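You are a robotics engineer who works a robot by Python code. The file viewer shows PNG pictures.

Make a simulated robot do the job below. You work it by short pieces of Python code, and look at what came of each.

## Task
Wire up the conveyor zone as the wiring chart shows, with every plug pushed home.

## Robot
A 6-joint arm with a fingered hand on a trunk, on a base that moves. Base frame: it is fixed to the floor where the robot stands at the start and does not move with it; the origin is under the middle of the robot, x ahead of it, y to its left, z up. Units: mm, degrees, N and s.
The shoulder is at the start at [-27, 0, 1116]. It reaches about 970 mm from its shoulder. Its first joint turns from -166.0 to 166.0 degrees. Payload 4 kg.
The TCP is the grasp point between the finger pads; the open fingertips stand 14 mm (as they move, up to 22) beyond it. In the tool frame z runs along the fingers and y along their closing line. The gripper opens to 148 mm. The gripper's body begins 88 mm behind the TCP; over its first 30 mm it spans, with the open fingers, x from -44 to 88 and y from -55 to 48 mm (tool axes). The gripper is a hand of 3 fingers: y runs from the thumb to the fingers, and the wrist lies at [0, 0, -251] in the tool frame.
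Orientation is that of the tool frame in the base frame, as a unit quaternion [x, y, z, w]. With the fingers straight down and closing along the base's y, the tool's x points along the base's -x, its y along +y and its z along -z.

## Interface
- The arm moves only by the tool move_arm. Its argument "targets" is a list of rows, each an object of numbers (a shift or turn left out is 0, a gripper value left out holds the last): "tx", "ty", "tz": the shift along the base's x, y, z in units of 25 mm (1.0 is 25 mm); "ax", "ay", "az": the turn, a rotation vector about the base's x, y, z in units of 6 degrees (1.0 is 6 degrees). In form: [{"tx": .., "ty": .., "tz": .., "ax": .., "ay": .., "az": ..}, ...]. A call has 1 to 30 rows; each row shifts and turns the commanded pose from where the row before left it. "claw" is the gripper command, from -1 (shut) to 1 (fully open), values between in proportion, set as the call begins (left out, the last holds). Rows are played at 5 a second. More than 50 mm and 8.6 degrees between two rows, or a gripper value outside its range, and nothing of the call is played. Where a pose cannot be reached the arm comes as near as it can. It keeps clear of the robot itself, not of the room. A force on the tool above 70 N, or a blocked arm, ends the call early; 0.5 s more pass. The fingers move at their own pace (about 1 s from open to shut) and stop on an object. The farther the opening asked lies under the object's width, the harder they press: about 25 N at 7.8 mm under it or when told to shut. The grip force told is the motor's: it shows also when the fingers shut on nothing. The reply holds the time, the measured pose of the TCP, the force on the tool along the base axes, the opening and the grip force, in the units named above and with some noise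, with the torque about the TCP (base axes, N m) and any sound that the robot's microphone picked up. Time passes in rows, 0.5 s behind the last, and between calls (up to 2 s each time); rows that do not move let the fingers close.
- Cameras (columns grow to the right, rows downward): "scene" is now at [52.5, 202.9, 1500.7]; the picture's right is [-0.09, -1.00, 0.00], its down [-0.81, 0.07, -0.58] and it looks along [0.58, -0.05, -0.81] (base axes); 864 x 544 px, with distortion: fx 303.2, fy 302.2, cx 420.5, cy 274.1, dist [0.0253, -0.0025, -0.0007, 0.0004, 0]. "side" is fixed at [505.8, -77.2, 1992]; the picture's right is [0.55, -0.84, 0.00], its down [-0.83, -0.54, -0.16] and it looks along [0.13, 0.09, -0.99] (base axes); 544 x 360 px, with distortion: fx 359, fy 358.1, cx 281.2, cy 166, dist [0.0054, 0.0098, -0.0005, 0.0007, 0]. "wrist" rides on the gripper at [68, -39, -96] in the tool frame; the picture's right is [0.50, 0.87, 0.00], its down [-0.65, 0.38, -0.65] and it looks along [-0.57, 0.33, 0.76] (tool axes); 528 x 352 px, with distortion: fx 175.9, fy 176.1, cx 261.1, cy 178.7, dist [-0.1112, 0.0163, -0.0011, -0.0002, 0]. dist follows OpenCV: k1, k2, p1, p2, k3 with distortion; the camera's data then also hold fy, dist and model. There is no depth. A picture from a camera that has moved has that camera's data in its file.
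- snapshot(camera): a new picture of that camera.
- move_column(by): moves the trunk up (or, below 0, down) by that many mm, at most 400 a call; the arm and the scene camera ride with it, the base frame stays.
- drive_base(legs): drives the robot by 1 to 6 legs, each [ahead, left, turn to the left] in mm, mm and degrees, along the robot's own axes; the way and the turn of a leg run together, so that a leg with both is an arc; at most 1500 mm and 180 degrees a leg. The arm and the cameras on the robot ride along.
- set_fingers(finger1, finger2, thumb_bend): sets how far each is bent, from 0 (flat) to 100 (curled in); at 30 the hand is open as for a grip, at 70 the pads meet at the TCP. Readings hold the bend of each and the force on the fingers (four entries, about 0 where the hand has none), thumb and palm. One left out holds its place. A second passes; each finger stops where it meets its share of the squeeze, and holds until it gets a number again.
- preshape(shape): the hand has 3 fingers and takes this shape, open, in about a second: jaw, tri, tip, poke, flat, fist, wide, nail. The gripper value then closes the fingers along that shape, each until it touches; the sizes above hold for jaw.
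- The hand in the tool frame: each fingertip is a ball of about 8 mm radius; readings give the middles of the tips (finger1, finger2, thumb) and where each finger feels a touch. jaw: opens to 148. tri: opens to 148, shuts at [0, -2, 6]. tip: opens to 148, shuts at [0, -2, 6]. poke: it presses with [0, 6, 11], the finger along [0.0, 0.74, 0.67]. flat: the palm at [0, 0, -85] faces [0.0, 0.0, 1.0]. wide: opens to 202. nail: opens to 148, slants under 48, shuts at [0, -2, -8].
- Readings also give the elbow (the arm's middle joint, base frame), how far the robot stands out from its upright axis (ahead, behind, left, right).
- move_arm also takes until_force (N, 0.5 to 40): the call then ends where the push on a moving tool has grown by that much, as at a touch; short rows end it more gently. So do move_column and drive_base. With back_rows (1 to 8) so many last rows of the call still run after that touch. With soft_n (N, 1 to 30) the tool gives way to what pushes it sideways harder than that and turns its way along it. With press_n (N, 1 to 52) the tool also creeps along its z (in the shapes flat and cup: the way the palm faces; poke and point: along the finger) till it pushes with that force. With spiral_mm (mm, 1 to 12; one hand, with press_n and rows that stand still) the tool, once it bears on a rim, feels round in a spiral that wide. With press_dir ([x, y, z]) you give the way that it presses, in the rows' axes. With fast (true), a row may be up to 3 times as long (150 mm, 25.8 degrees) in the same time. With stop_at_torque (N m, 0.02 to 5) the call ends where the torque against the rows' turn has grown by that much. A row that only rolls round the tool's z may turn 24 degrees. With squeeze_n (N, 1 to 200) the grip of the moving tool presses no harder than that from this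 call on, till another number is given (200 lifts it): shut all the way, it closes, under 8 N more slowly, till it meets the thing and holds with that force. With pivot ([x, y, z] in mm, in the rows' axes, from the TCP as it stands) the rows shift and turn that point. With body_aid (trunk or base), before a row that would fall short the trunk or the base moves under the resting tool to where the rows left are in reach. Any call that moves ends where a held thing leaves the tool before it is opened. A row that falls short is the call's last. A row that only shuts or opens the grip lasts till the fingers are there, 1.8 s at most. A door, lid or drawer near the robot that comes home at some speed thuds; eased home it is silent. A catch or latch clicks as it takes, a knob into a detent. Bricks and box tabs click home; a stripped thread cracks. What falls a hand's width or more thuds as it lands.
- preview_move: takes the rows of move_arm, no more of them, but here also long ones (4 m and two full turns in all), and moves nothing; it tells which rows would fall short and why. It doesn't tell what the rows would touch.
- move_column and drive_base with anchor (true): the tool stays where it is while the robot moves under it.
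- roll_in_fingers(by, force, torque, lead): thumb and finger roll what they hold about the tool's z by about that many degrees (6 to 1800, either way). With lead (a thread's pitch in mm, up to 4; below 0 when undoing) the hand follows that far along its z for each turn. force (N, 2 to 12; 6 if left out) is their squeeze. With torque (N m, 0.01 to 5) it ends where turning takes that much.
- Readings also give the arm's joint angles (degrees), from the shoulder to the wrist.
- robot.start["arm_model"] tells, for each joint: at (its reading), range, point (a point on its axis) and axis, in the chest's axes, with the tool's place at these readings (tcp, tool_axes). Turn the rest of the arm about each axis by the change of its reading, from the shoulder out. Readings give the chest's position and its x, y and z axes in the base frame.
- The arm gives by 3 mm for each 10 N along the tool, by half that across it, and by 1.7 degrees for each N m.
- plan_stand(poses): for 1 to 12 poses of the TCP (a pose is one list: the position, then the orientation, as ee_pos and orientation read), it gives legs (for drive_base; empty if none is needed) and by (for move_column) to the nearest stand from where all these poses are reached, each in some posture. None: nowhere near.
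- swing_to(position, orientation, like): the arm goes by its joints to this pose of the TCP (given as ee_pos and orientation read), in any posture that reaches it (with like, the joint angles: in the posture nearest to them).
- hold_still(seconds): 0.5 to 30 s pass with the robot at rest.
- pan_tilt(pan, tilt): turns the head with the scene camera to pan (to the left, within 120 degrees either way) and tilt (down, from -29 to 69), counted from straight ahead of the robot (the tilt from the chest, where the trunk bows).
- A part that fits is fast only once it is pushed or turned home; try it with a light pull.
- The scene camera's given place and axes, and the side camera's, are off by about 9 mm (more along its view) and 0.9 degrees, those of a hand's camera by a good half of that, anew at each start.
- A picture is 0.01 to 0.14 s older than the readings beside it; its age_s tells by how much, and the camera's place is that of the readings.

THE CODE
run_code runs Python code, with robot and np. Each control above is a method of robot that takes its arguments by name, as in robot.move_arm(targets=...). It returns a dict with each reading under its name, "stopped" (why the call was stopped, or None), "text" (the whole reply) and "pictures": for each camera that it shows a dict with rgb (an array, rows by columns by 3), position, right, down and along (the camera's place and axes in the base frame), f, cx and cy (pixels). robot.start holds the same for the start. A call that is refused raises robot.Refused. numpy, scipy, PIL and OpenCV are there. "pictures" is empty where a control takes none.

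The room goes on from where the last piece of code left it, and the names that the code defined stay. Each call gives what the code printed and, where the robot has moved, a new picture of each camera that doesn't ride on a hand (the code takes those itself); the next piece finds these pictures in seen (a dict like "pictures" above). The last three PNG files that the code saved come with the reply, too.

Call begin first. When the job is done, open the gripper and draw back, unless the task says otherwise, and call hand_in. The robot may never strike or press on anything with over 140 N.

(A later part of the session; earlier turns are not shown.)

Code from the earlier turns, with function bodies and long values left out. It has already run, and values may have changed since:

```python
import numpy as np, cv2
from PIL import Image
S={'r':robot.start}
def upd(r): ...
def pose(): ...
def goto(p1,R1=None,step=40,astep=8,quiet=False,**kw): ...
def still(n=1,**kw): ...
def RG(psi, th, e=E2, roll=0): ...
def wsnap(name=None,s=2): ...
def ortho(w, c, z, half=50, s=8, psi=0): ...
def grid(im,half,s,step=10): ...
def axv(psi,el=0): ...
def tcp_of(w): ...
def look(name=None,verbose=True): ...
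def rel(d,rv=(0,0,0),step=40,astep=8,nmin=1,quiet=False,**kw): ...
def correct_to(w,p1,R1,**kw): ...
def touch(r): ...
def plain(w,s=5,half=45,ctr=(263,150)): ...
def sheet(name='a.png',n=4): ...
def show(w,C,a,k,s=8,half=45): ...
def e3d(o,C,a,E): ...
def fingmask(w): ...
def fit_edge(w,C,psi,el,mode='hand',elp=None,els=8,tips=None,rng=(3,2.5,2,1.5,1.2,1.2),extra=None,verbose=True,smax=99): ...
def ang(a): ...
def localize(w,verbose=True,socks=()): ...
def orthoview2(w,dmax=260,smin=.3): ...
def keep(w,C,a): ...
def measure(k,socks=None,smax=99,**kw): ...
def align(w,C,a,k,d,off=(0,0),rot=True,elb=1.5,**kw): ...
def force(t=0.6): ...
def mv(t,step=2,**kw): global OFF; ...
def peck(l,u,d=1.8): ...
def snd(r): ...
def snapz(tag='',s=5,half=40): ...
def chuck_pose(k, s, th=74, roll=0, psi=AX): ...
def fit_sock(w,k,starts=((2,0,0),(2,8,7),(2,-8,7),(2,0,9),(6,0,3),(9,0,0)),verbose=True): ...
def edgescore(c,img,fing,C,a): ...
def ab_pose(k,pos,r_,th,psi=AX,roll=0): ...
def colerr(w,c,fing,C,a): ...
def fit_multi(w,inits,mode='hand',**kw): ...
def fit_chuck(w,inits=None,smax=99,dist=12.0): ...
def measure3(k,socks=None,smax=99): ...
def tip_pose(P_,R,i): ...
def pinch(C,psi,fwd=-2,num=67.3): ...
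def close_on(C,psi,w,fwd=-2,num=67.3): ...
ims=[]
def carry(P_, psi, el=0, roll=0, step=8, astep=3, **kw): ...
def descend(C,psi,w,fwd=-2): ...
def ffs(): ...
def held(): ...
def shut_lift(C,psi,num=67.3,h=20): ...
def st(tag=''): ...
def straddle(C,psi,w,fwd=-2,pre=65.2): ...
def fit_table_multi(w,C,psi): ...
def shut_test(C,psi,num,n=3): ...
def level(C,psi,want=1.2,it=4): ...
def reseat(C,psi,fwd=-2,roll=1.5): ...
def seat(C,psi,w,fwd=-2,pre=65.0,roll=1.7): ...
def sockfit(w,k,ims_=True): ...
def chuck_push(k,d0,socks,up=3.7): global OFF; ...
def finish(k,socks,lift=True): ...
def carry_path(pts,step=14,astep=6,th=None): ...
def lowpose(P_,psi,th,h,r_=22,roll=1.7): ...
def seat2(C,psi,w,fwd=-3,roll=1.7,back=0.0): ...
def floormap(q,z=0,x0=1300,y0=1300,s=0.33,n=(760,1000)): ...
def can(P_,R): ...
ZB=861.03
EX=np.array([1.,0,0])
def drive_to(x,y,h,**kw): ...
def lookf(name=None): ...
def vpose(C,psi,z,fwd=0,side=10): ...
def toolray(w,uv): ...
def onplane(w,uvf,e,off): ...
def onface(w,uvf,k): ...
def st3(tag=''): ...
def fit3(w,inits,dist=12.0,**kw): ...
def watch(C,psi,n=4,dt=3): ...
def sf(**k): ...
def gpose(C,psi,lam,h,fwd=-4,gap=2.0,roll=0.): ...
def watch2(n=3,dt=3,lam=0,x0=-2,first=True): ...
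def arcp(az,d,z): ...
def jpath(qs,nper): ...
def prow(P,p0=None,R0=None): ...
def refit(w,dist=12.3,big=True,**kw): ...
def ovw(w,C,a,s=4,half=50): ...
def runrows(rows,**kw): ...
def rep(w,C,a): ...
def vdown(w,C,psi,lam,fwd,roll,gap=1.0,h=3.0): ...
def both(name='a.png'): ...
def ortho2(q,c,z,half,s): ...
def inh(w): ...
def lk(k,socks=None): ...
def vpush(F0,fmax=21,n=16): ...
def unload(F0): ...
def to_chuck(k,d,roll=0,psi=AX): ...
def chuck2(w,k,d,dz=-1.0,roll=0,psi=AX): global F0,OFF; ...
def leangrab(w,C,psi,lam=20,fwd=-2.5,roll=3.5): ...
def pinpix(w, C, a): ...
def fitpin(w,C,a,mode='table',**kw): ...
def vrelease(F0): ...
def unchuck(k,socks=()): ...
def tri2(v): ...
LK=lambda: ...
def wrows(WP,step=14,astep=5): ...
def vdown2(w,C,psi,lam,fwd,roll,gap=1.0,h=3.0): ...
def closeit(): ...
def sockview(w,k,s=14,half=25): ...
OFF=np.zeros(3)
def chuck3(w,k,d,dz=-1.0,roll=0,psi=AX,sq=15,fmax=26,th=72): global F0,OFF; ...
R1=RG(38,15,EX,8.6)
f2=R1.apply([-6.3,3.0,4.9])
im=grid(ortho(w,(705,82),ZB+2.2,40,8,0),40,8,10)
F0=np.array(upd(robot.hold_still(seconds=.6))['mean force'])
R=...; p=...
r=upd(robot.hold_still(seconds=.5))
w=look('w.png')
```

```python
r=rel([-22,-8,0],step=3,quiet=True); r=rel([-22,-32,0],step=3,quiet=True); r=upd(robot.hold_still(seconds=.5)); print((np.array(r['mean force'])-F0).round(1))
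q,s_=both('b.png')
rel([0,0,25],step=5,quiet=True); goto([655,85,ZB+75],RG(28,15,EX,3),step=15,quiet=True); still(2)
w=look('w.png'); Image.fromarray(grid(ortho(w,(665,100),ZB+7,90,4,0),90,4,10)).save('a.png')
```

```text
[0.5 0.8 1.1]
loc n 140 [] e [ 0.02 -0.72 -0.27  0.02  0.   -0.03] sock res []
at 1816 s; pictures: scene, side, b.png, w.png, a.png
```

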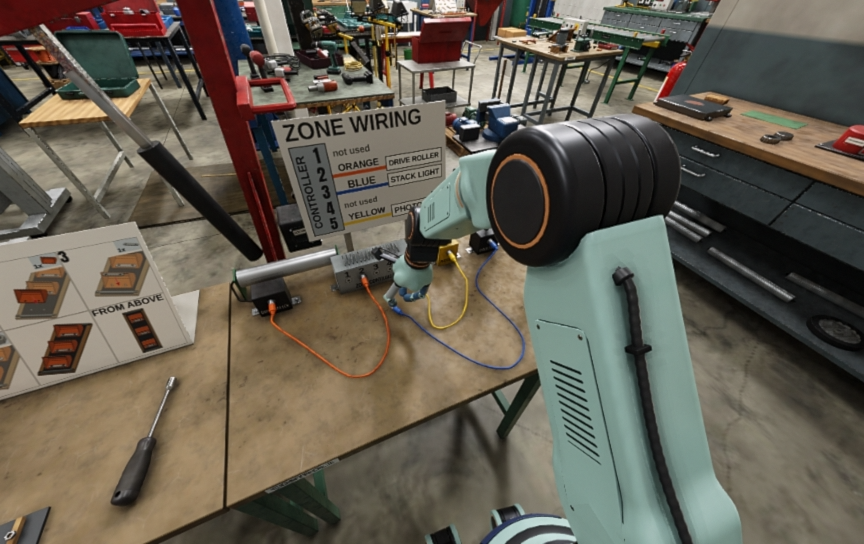

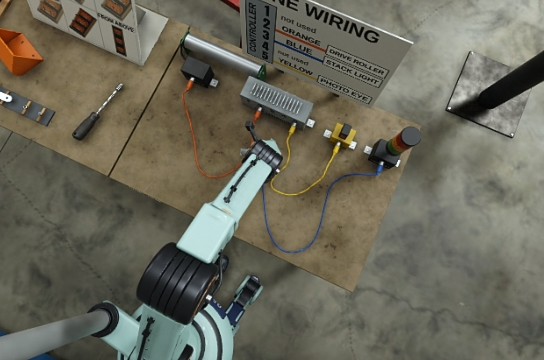

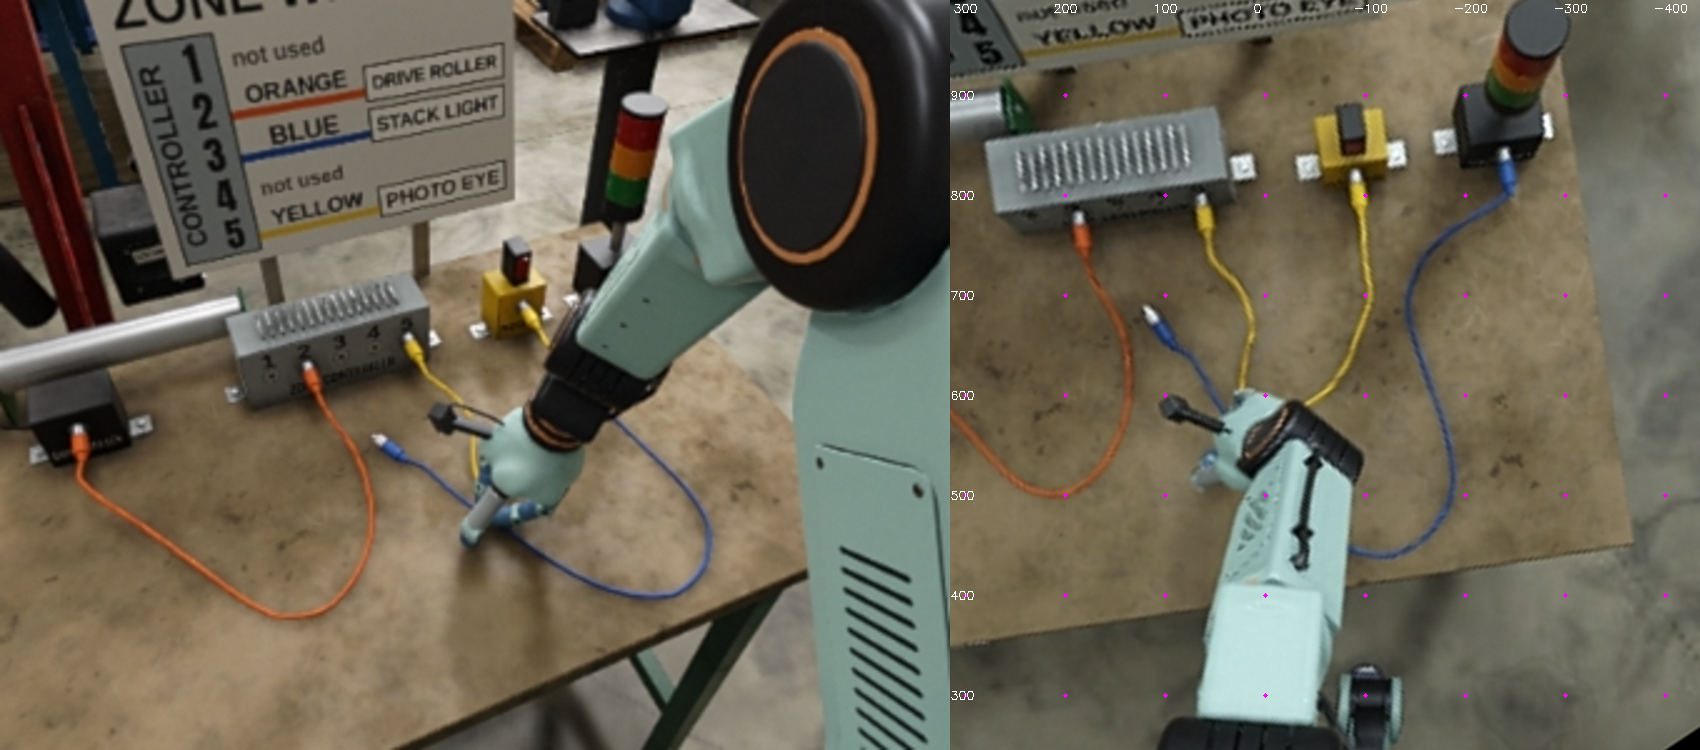

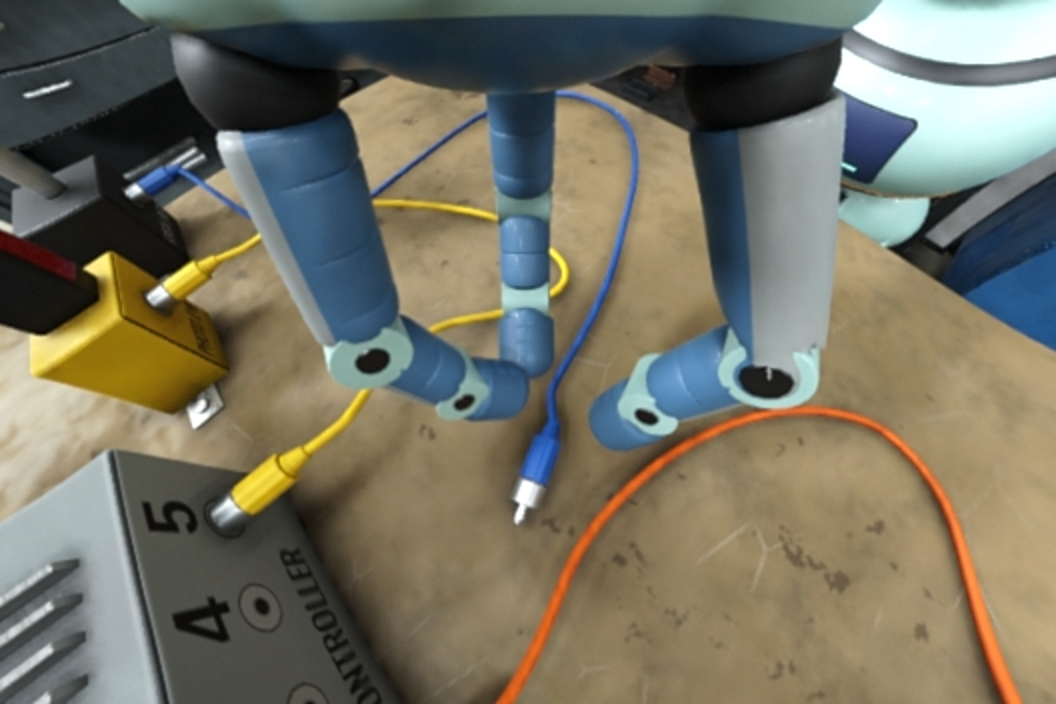

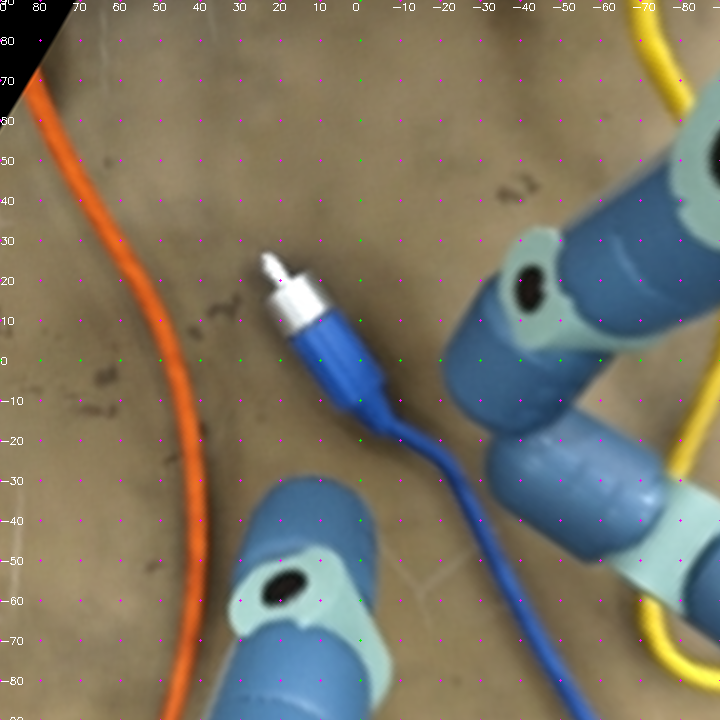

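```python
ims.clear(); w,C,a=leangrab(w,np.array([665,105,ZB+7.3]),36)
if ffs()[2]<.5: w,C,a=closeit(); wb=w
sheet('a.png',2); Image.fromarray(np.hstack([ovw(w,C,a,8,40),plain(w,8,40,(265,152))])).save('b.png')
```

```text
scores [1.9, 1.9, 1.9, 1.9, 1.9, 1.65]
C [665.46 105.7  868.28] psi 35.2 el -0.0 tips axial [-25.1 -14.2] dist [63.8, 68.6] up [62.9 64.4] n 136 rms 0.31 sd [0.1 0.1 0.1 0.3 0.2]
   scores [1.33, 1.33, 1.33, 1.04, 1.02, 1.02]
C [665.42 105.52 868.28] psi 35.0 el -0.0 tips axial [-8.4 -1.9] dist [24.4, 28.6] up [18.6 20.5] n 133 rms 0.35 sd [0.1 0.1 0.1 0.3 0.2]
   axial [ 4.9 -8.4 -1.9] left [-16.4 -15.8  19.9] z [29.1 25.9 27.8]
ff [0.  0.1 0. ]
[670.2, 92.6, 879.9] [ 0.02 -0.09  0.28] [0.  0.1 0.1]
[668.6, 92.1, 878.6] [ 0.01 -0.19  0.07] [0.  0.1 0. ]
[670.0, 92.1, 875.9] [ 0.07 -0.31  0.41] [0.1 0.1 0. ]
[670.0, 92.1, 875.9] [0.27 0.32 0.3 ] [0.  0.1 0. ]
[669.5, 92.4, 876.1] [-0.09 -0.17 -0.05] [0.  0.1 0. ]
[670.0, 91.8, 876.0] [0.06 0.11 0.  ] [0.1 0.  0.1]
[669.5, 89.9, 874.1] [-0.14 -0.11  1.02] [0.1 0.1 0. ]
[669.4, 89.9, 874.1] [0.13 0.11 0.97] [0.  0.  0.1]
[669.3, 89.8, 873.7] [0.31 0.09 1.85] [0.1 0.  0.1]
down 1829.0 F [-0.3, -0.6, 2.2] ff [0. 0. 0.] bend [70.0, 71.0, 56.0] tips [[7.3, 2.7, 5.3], [-5.4, 2.0, 3.6], [-0.3, -33.4, 6.1]] z [10.1  7.3  8.9] None
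   scores [1.48, 1.48, 1.48, 1.32, 1.21, 1.18]
C [665.39 105.75 868.28] psi 35.0 el -0.1 tips axial [-8.8 -3.5] dist [15.7, 19.8] up [0.1 1.7] n 149 rms 0.37 sd [0.1 0.1 0.1 0.3 0.2]
   axial [ 3.7 -8.8 -3.5] left [-16.5 -15.7  19.7] z [10.1  7.3  9. ]
[]
{'thumb_bend': 69} [69.0, 69.0, 69.0] [[7.0, 9.1, 5.5], [-5.8, 10.2, 6.3], [-0.7, -14.1, 8.3]] [ 7.5 12.4 18.8]
closed 1831.0 F [0.3, 2.0, 7.4] ff [14.9 16.2 28.5] bend [69.0, 70.0, 68.0] tips [[7.5, 8.0, 4.4], [-5.7, 9.2, 5.4], [0.1, -13.3, 5.7]] z [14.2  8.7 11.8] None
['touch: [[5.0, 3.2, 9.6], [-5.2, 5.8, 6.6], [-0.4, -9.5, 7.0]]']
   scores [1.16, 1.16, 1.16, 1.16, 1.16, 1.16]
C [672.49  97.54 868.28] psi 35.1 el -0.1 tips axial [-8.6 -3.2] dist [11.2, 11.5] up [-0.2  2.9] n 103 rms 0.39 sd [0.1 0.1 0.1 0.3 0.2]
   axial [ 3.4 -8.6 -3.2] left [-10.3 -11.2  11.1] z [12.6  7.  10.2]
in tool [ 2.2 -2.   8.9] [0.94 0.01 0.35]
at 1832 s; pictures: scene, side, a.png, b.png
```

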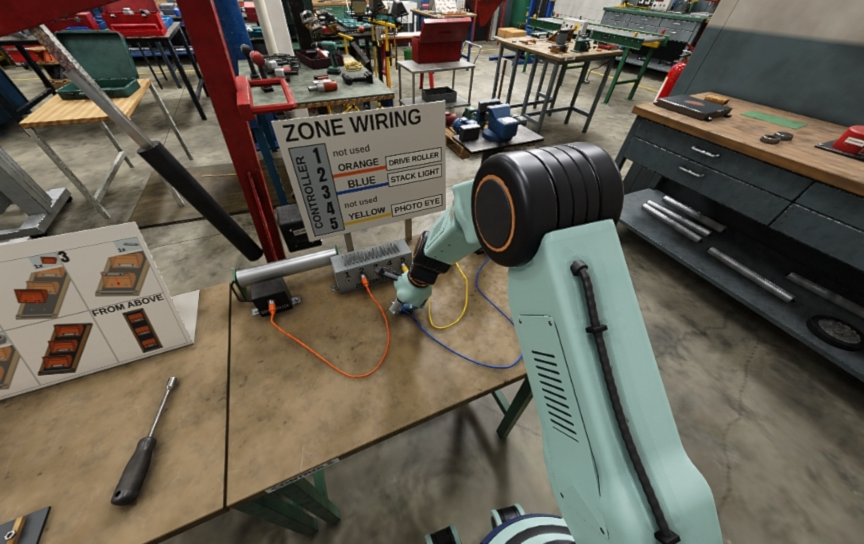

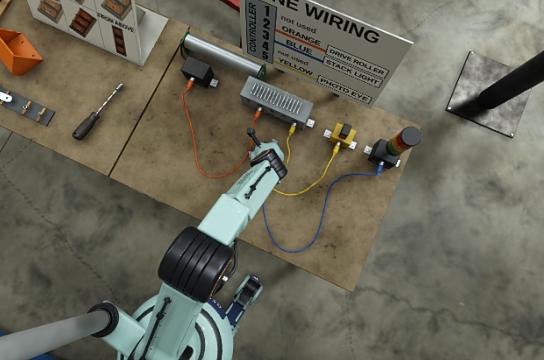

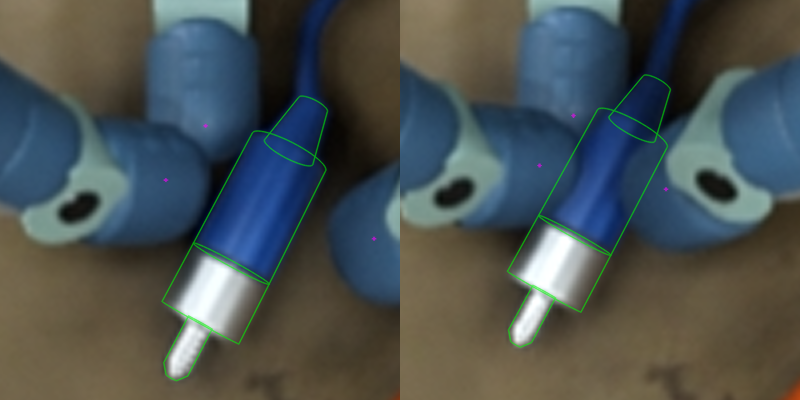

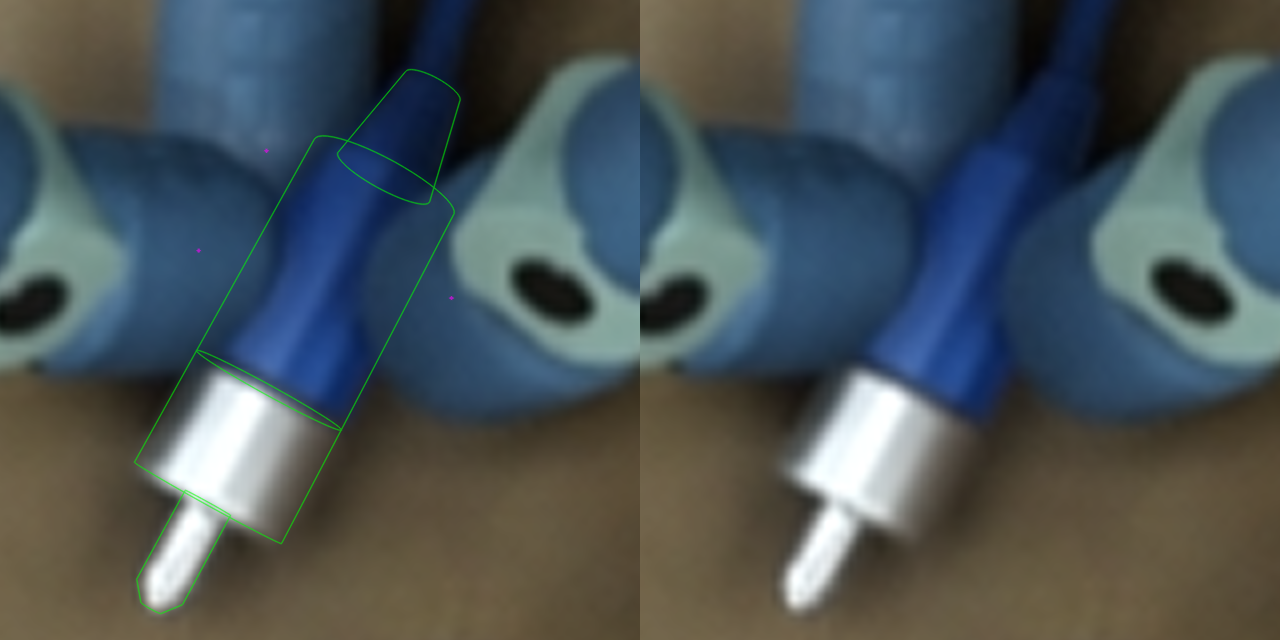

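```python
rel([0,0,22],step=6,quiet=True); rel([10,6,20],axv(35)*10,step=6,astep=4,quiet=True); w=look(); C,a=inh(w); ims.clear(); ims.append(ovw(w,C,a,7,50)); print(ffs(),touch(S['r']))
align(w,C,a,'s3',22,elb=2,step=8,astep=4); still(1)
w,C,a,e=lk('s3',('s3','s4')); ims.append(sockview(w,'s3',14,25)[:,:700])
align(w,C,a,'s3',7,elb=2,step=5,until_force=3); still(1)
w,C,a,e=lk('s3',('s4',)); ims.append(show(w,C,a,'s3',7,50)[:,:700]); ims.append(plain(w,2,175,(263,176))); sheet('a.png',2)
```

```text
loc n 169 [] e [-1.16  0.37 -1.06  0.21 -0.01  0.11] sock res []
[14.9 15.4 25.1] ['touch: [[4.6, 4.4, 9.9], [-4.8, 5.3, 5.9], [0.5, -8.9, 7.4]]']
loc n 143 ['s3', 's4'] e [-0.3  -0.19 -0.4   0.08 -0.02 -0.05] sock res [ 0.   -0.04 -0.12  0.08]
   pin tip (in,left,up) [-21.    0.3   0.6] psi 9.4 el 2.1 [15.  15.2 25.2]
loc n 119 ['s4'] e [-0.23 -0.4  -1.01  0.05 -0.   -0.01] sock res [-0.05 -0.03]
   pin tip (in,left,up) [-6.8 -0.9 -0.5] psi 8.0 el 1.8 [15.1 15.3 25.1]
at 1839 s; pictures: scene, side, a.png
```

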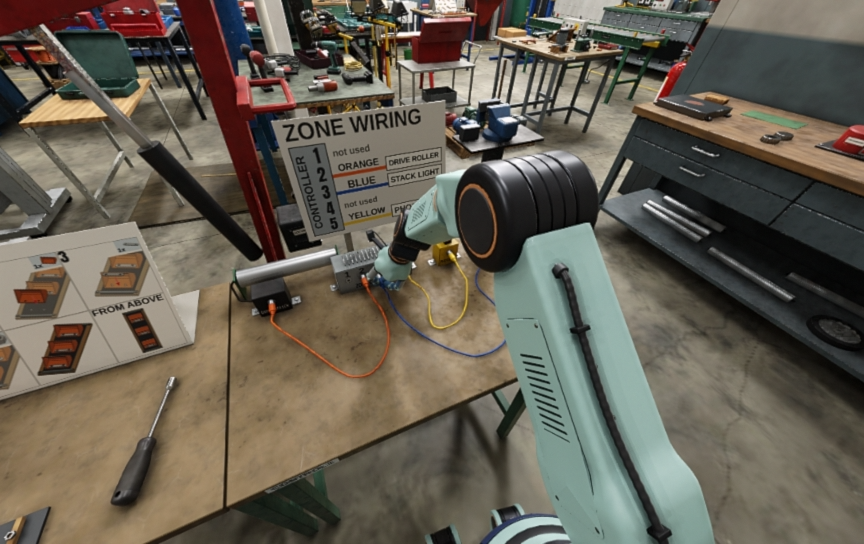

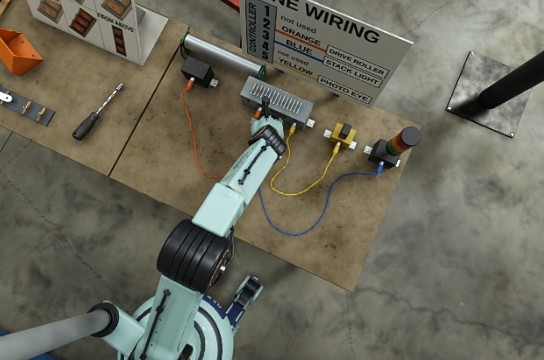

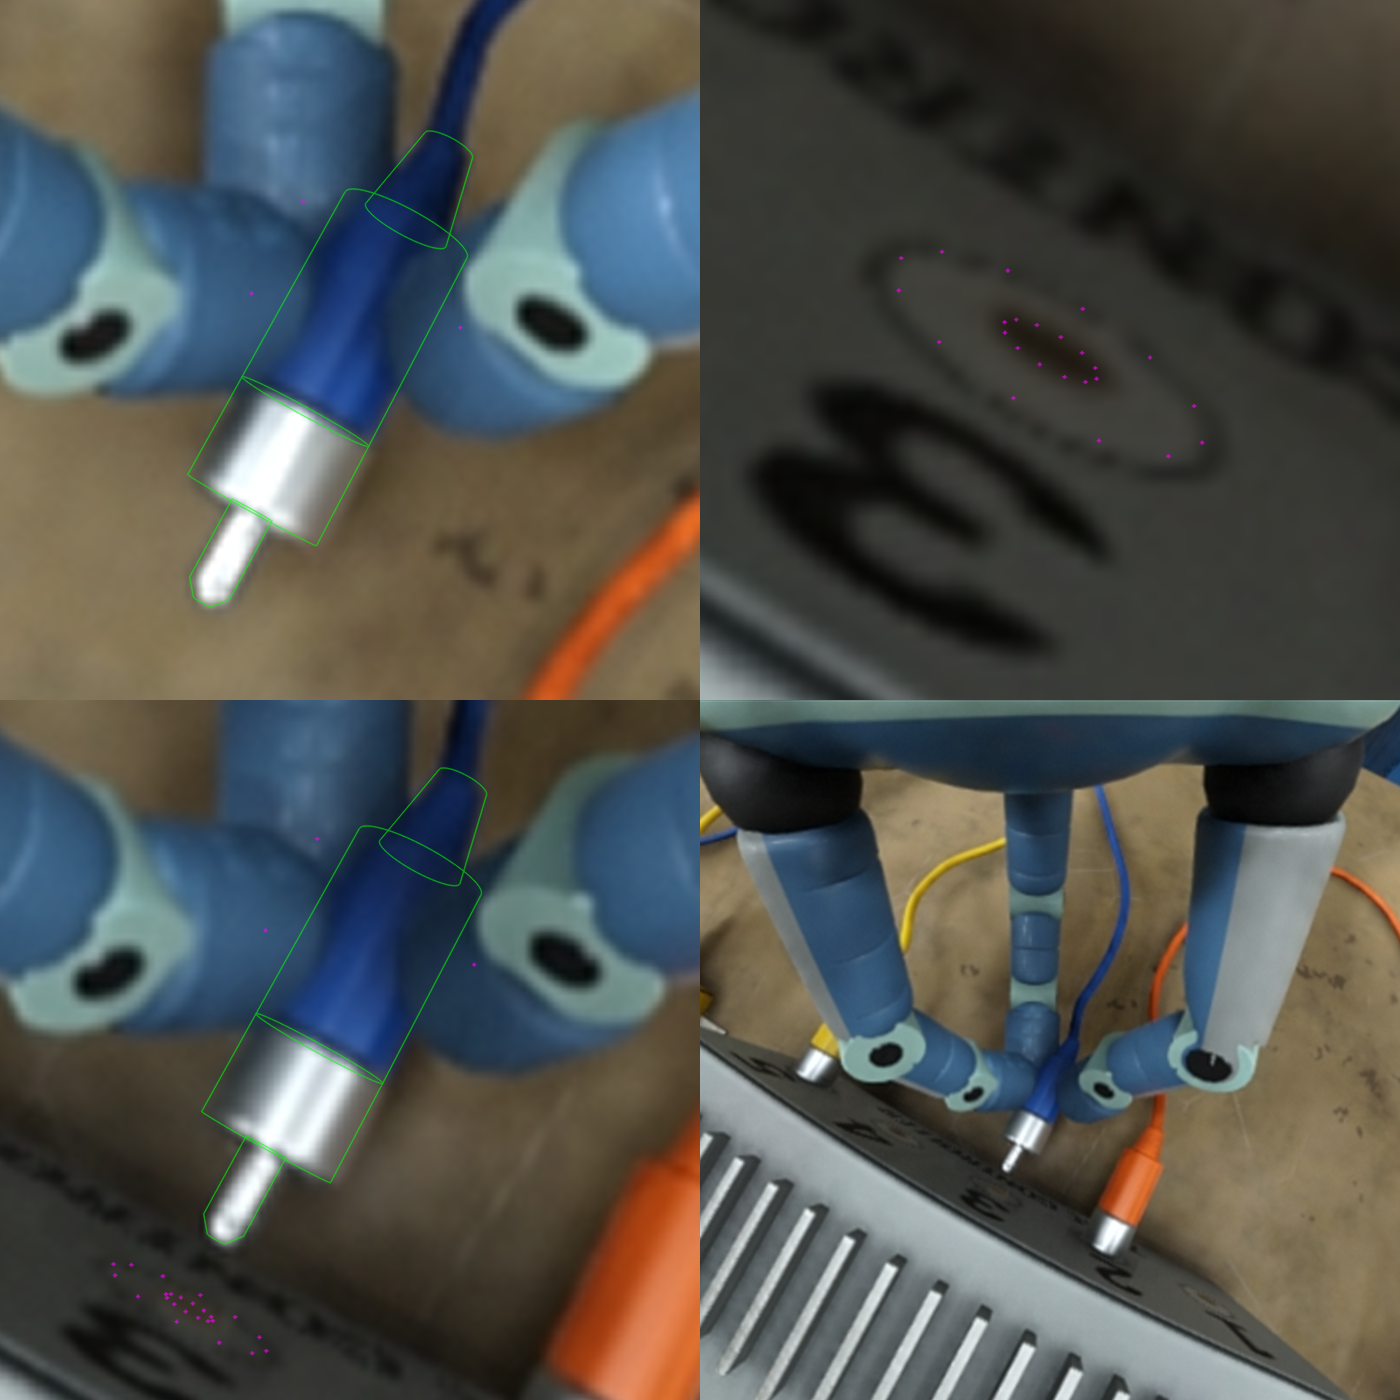

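```python
print(e, C, a, OFF)
print(pose())
```

```text
[-6.81 -0.88 -0.45] [740.93 134.33 909.6 ] [0.99 0.14 0.03] [ 1.9  -0.86  3.06]
(array([735.2, 128.8, 916.1]), Rotation.from_matrix(array([[ 0.93,  0.15,  0.34],
                            [ 0.05, -0.96,  0.28],
                            [ 0.37, -0.24, -0.9 ]])))
at 1839 s; pictures: none, as the robot has not moved
```

```python
OFF=np.zeros(3); F0=force(.8); print('F0',F0.round(1),ffs())
r=mv([-e[0]-1.5,-e[1]*.8,-e[2]*.8]); print((force(.5)-F0).round(1),ffs())
w,C,a,e=lk('s3',('s4',))
from PIL import Image
Image.fromarray(show(w,C,a,'s3').astype(np.uint8)).save('a.png')
Image.fromarray(w['rgb']).resize((1056,704)).save('b.png')
```

```text
F0 [-0.1  0.2 -0.4] [15.1 15.1 25.1]
[ 0.1 -0.5  0.1] [15.1 15.2 25.1]
loc n 116 ['s4'] e [-0.12 -0.23 -0.74  0.04 -0.02  0.  ] sock res [-0.06  0.03]
   pin tip (in,left,up) [-1.8 -0.1 -0.4] psi 8.0 el 1.8 [15.1 15.2 25.1]
at 1842 s; pictures: scene, side, a.png, b.png
```

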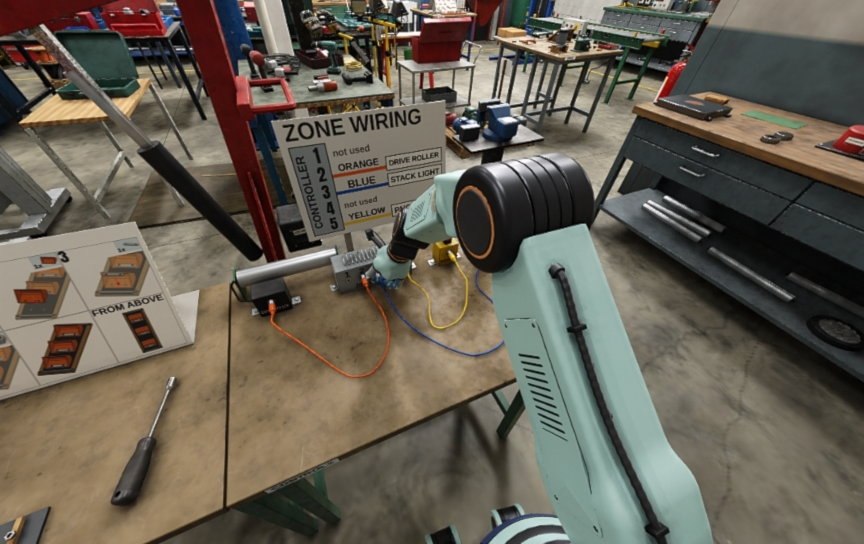

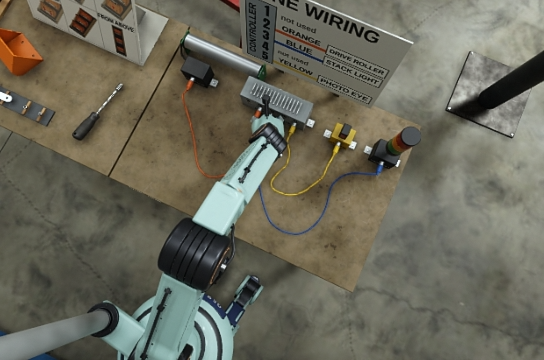

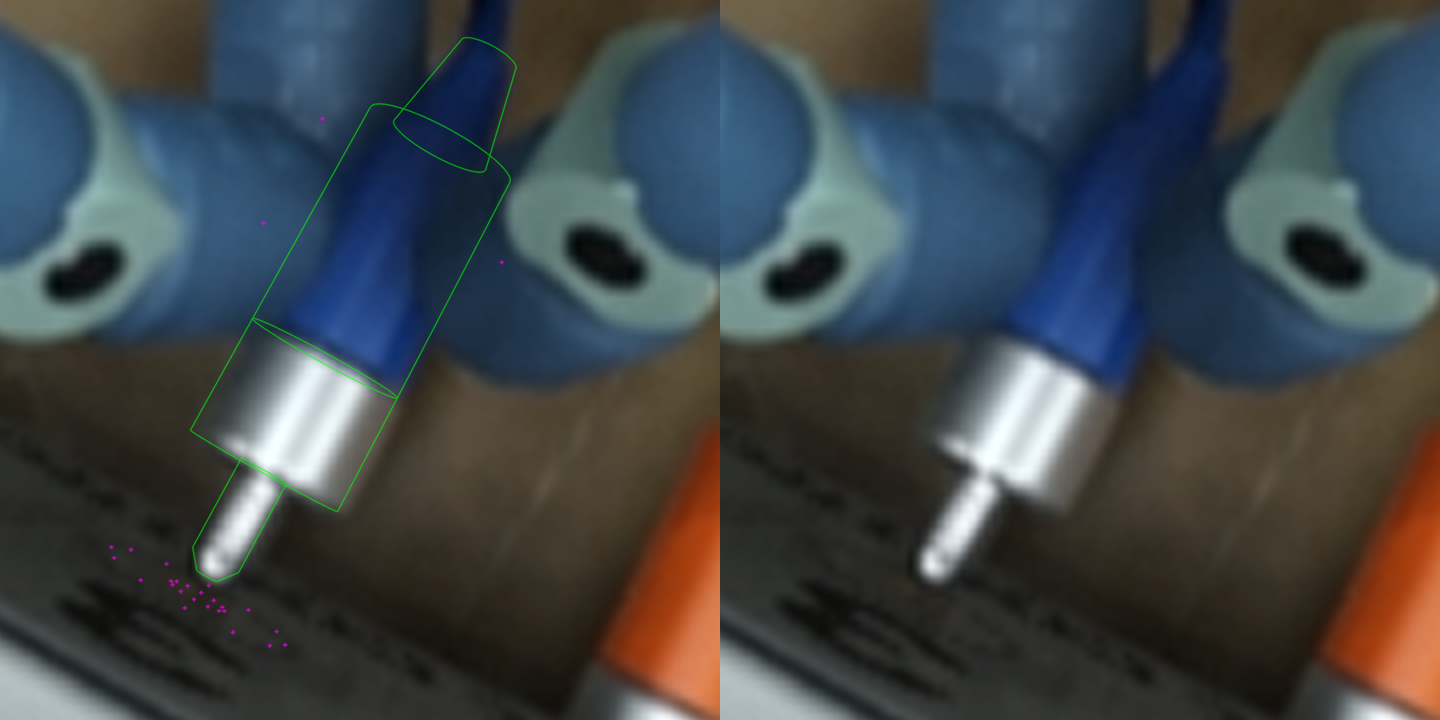

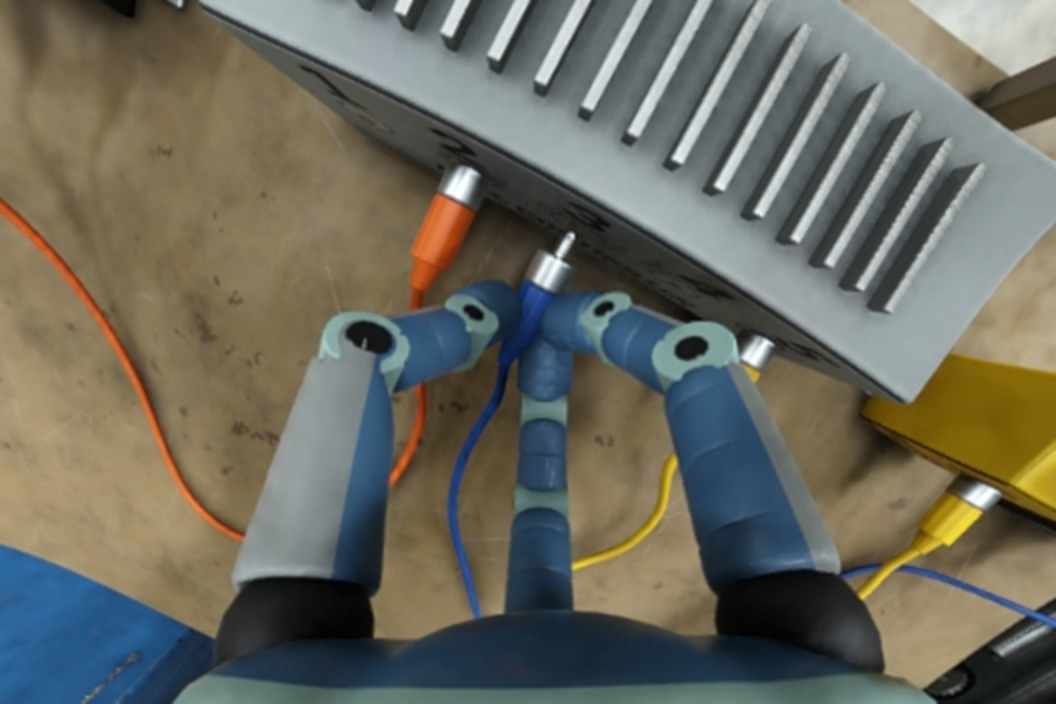

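```python
o0=OFF.copy()
mv(OFF+[1.0,0,0.3])
for i in range(9):
    r=mv(OFF+[1.2,0,0]); F=force(.5)-F0; print((OFF-o0).round(1),F.round(1),ffs(),r.get('heard'))
    if F[0]<-5.5: break
w,C,a,e=lk('s3',('s4',))
Image.fromarray(show(w,C,a,'s3').astype(np.uint8)).save('a.png')
```

```text
[2.2 0.  0.3] [-0.1 -0.6 -0.8] [16.  15.1 24.9] None
[3.4 0.  0.3] [-1.1 -1.1 -1.6] [16.5 15.7 24.4] None
[4.6 0.  0.3] [-3.4 -1.1 -1. ] [15.9 15.7 24.6] None
[5.8 0.  0.3] [-4.5 -0.8 -1.1] [16.  15.6 24.6] None
[7.  0.  0.3] [-5.1 -0.9 -1.4] [16.5 16.  24.6] None
[8.2 0.  0.3] [-6.1 -0.8 -1.5] [16.1 15.6 24.6] None
loc n 94 [] e [-0.25 -0.67 -1.33 -0.03 -0.01  0.02] sock res []
   pin tip (in,left,up) [ 4.4  0.4 -0.5] psi 8.1 el 1.5 [16.2 15.7 24.7]
at 1848 s; pictures: scene, side, a.png
```

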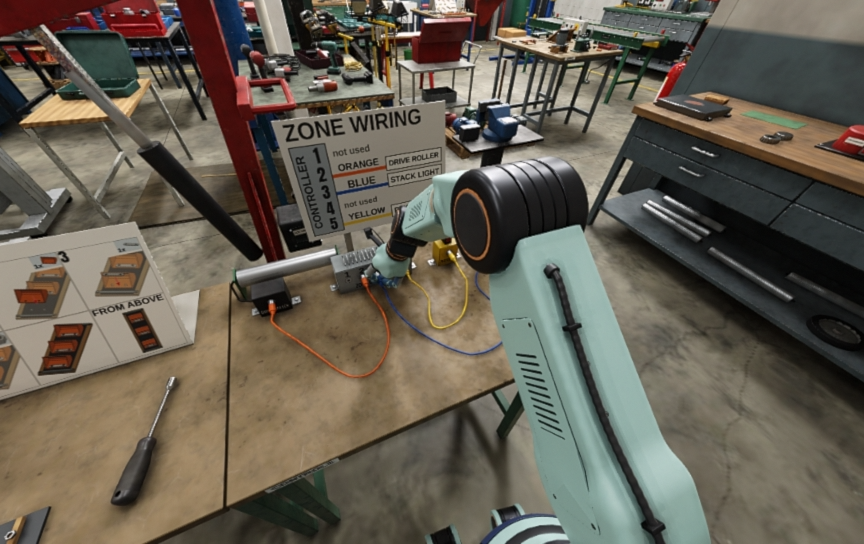

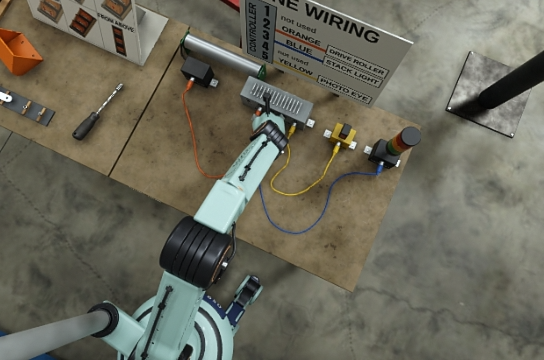

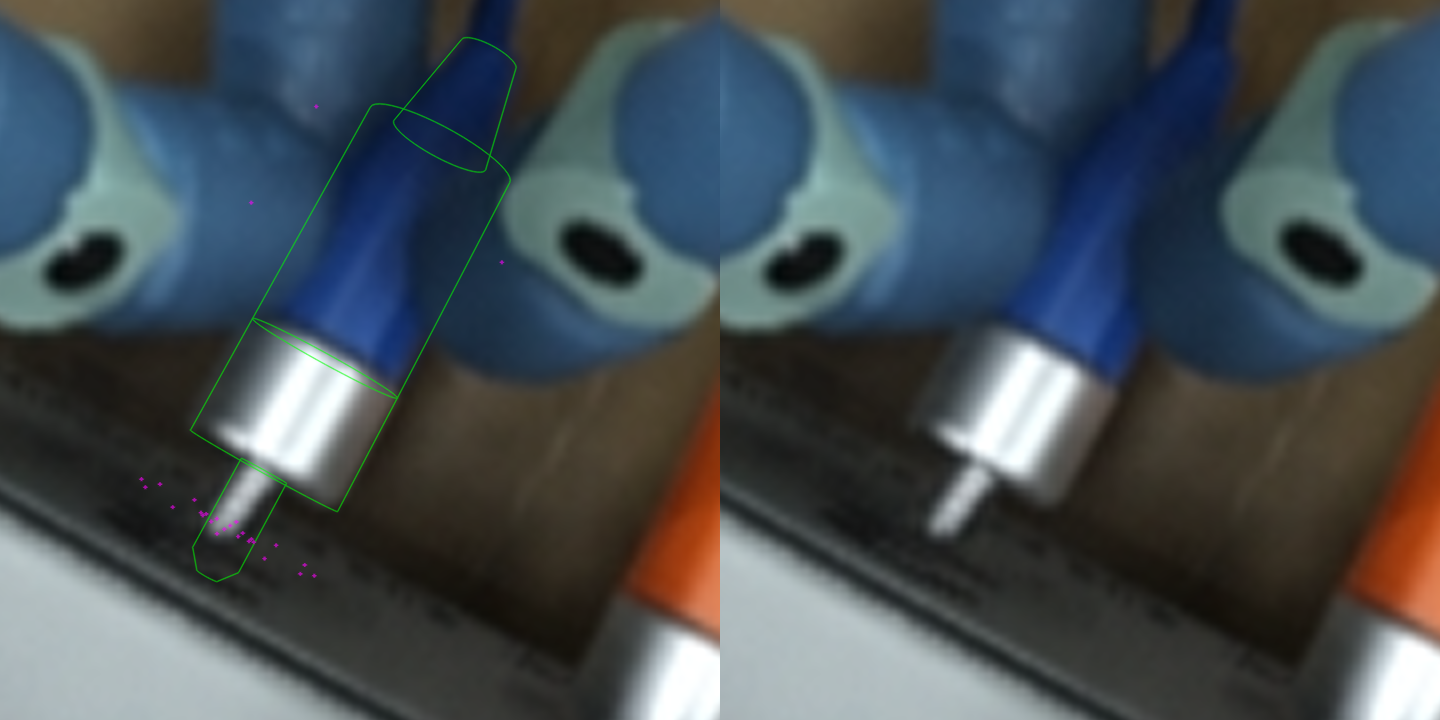

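```python
sn=vpush(F0,fmax=18.5); print(sn)
w,C,a,e=lk('s3',('s4',))
Image.fromarray(show(w,C,a,'s3').astype(np.uint8)).save('a.png')
```

```text
[15.   0.5  0.5] [-8.  -0.6 -1.2] [16.  15.7 25.2] None ['touch: [[3.9, 4.9, 10.8], [-5.8, 5.4, 5.8], [0.9, -7.7, 6.3]]']
[16.5  0.4  0.3] [-10.    0.   -1.3] [15.9 15.9 25.8] None ['touch: [[4.1, 5.1, 11.6], [-6.1, 5.8, 5.7], [-0.6, -7.5, 7.1]]']
[18.   0.4  0. ] [-12.4   0.2  -1.2] [16.3 16.2 26.2] None ['touch: [[4.5, 5.1, 10.8], [-4.9, 5.9, 6.2], [-0.7, -8.6, 7.1]]']
[19.5  0.4 -0.2] [-14.3  -0.5   0.4] [16.3 16.2 26.4] None ['touch: [[4.1, 4.7, 11.3], [-6.6, 7.2, 6.0], [0.0, -8.8, 7.1]]']
[21.   0.3 -0.1] [-12.9   0.7   1.1] [16.2 16.3 27.2] None ['touch: [[4.0, 6.1, 11.0], [-6.0, 6.0, 5.7], [-1.5, -7.7, 7.1]]']
[22.5  0.5  0.1] [-13.    0.6   0.9] [16.5 16.2 27. ] snap ['touch: [[4.0, 6.3, 11.2], [-7.5, 6.3, 5.4], [-1.4, -8.2, 7.4]]']
[24.   0.6  0.3] [-15.2   0.2   0.5] [16.9 16.8 27. ] None ['touch: [[4.5, 5.6, 10.9], [-7.4, 5.7, 6.2], [-0.8, -7.9, 7.2]]']
[25.5  0.6  0.4] [-18.4   0.6   1.7] [16.7 17.  27.9] None ['touch: [[2.9, 5.9, 10.7], [-6.5, 5.9, 6.2], [-1.0, -8.0, 7.2]]']
True
loc n 80 ['s4'] e [ 0.05 -0.01 -1.45 -0.07  0.08  0.07] sock res [ 0.67 -1.94]
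   pin tip (in,left,up) [12.   1.   0.4] psi 8.5 el 1.0 [16.6 17.1 27.9]
at 1856 s; pictures: scene, side, a.png
```

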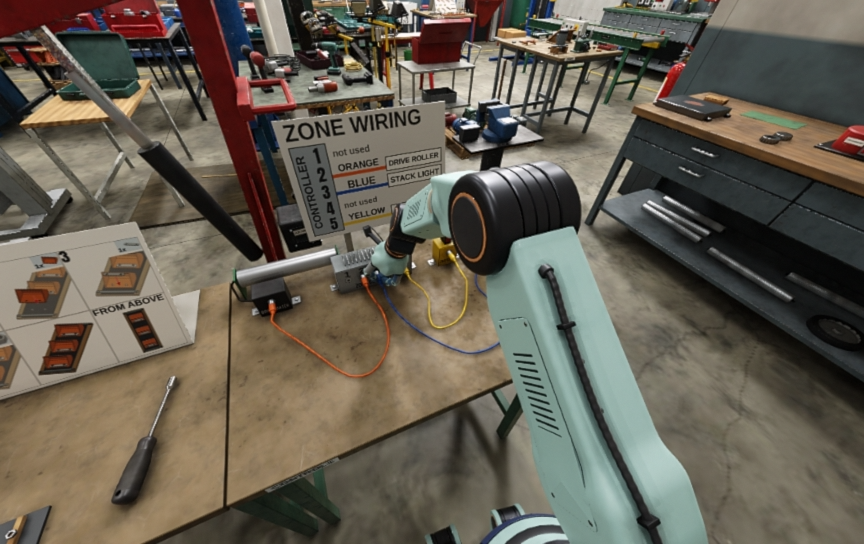

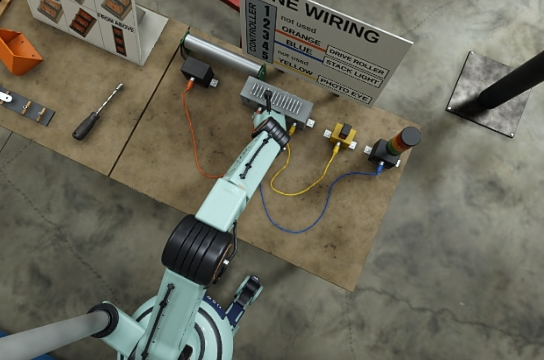

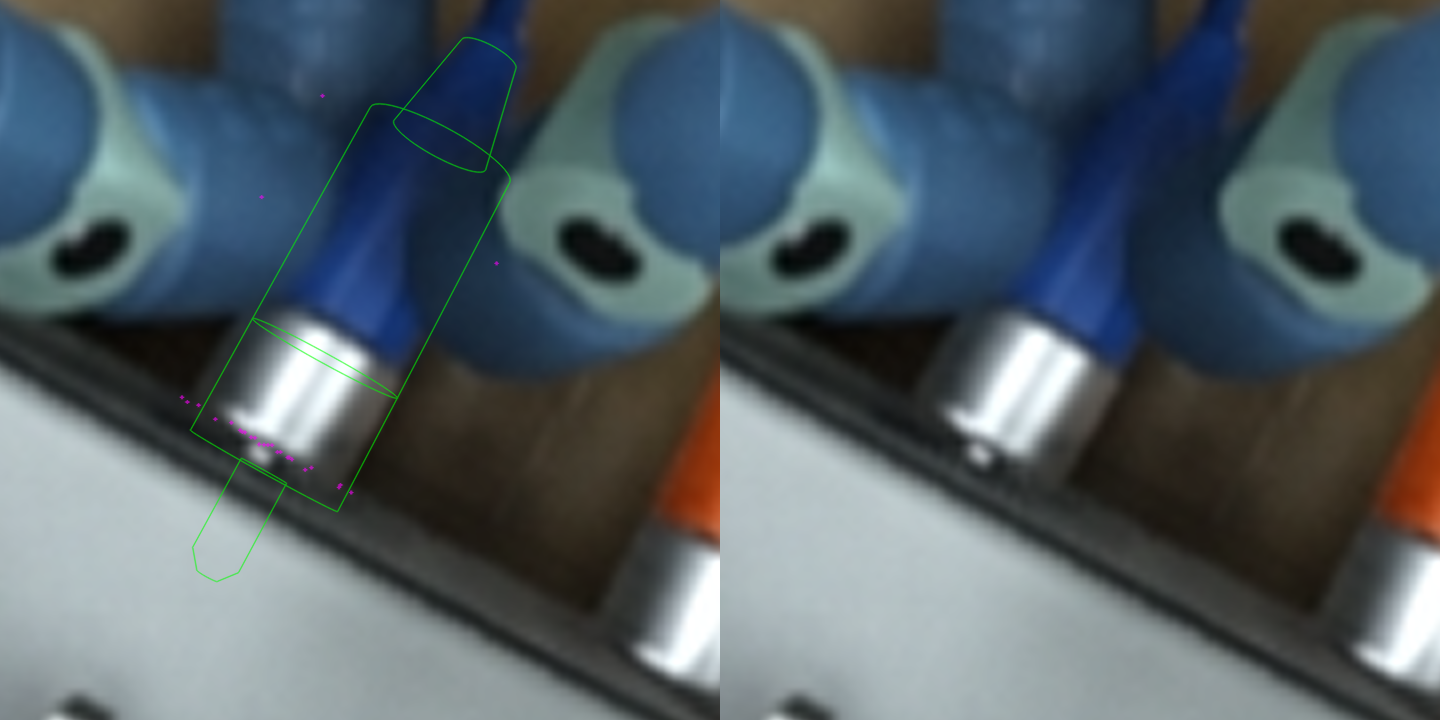

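```python
unload(F0); mv(OFF+[0,-.7,0]); print(force(.5)-F0)
w=localize(wsnap(),True,('s4',)); ims=[]; C,a,d,sc_=sockfit(w,'s3'); print(d,ang(a))
Image.fromarray(ims[-1].astype(np.uint8)).save('a.png')
```

```text
[22.5  0.7  0.8] [-12.1   0.1   0.4] None
[19.5  0.7  0.9] [-7.1  1.1  0.5] None
[18.3  1.   1. ] [-4.5  0.6 -1. ] None
[17.1  1.1  0.8] [-2.2  0.1  0.7] None
[-1.97  1.68  2.23]
loc n 96 [] e [-0.9   0.5   0.51  0.09 -0.   -0.05] sock res []
s3 pin depth 9.2 psi 8.1 el 3.3 score 1.53
9.237476373066393 (np.float64(8.068753694760789), np.float64(3.317734531063351))
at 1862 s; pictures: scene, side, a.png
```

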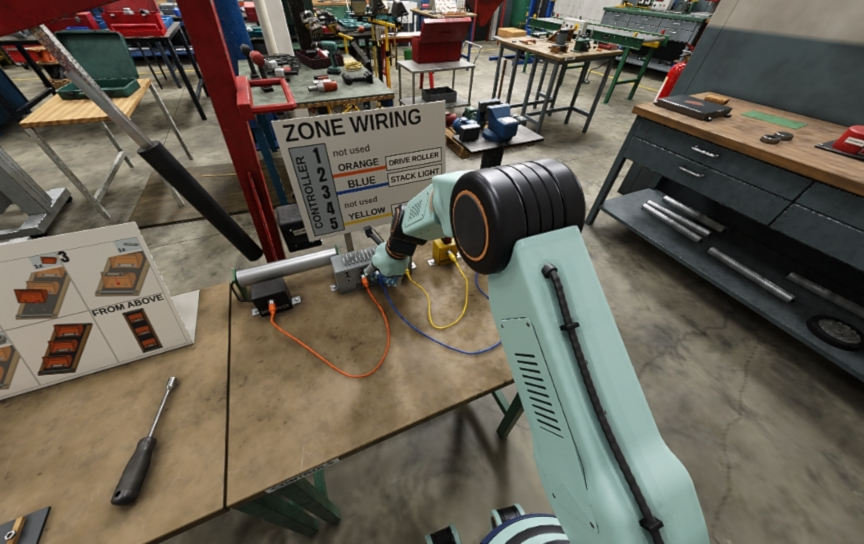

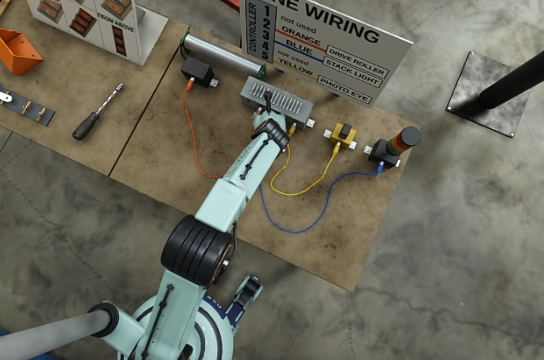

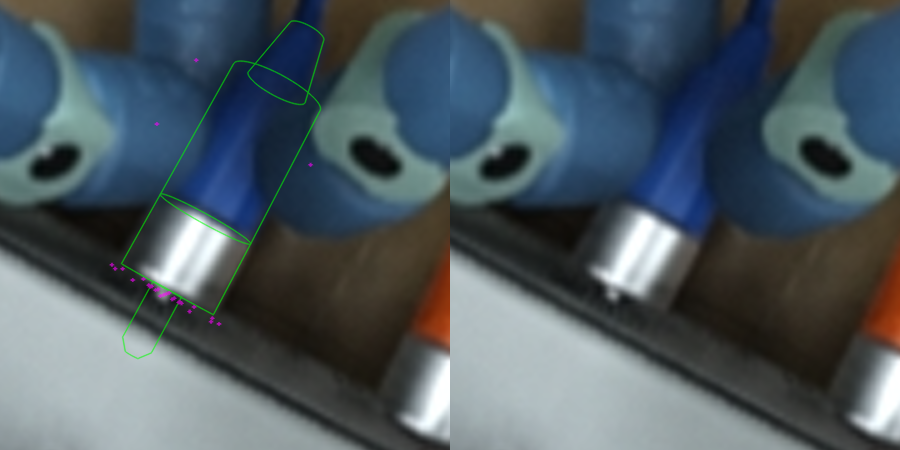

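```python
sf(finger1=69,finger2=63,thumb_bend=62); print(S['r']['contact_force'],S['r'].get('heard'),S['r']['fingertips'],touch(S['r']))
print((force(.5)-F0).round(1),ffs())
mv(OFF+[0,-3,0],step=3); print((force(.5)-F0).round(1),ffs(),touch(S['r']))
w=localize(wsnap(),True,('s4',)); ims=[]; C,a,d,sc_=sockfit(w,'s3')
Image.fromarray(ims[-1].astype(np.uint8)).save('a.png')
Image.fromarray(w['rgb']).resize((1056,704)).save('b.png')
```

```text
{'finger1': 69, 'finger2': 63, 'thumb_bend': 62} [69.0, 64.0, 63.0] [[6.5, 8.2, 5.7], [-14.9, 14.0, 4.8], [0.5, -21.6, 6.2]] [1.3 0.  0.1]
[-0.2, -1.1, 0.1] None [[6.5, 8.2, 5.7], [-14.9, 14.0, 4.8], [0.5, -21.6, 6.2]] ['touch: [[4.6, 3.1, 8.9], -, -]']
[-0.3 -1.7  0.3] [0.9 0.  0. ]
[-0.4 -1.2  0.2] [2.6 0.  0.1] ['touch: [[8.7, 0.9, 12.2], -, -]']
loc n 72 [] e [-0.54  0.44  0.    0.07  0.05 -0.03] sock res []
s3 pin depth 9.4 psi 5.4 el 3.1 score 1.68
at 1866 s; pictures: scene, side, a.png, b.png
```

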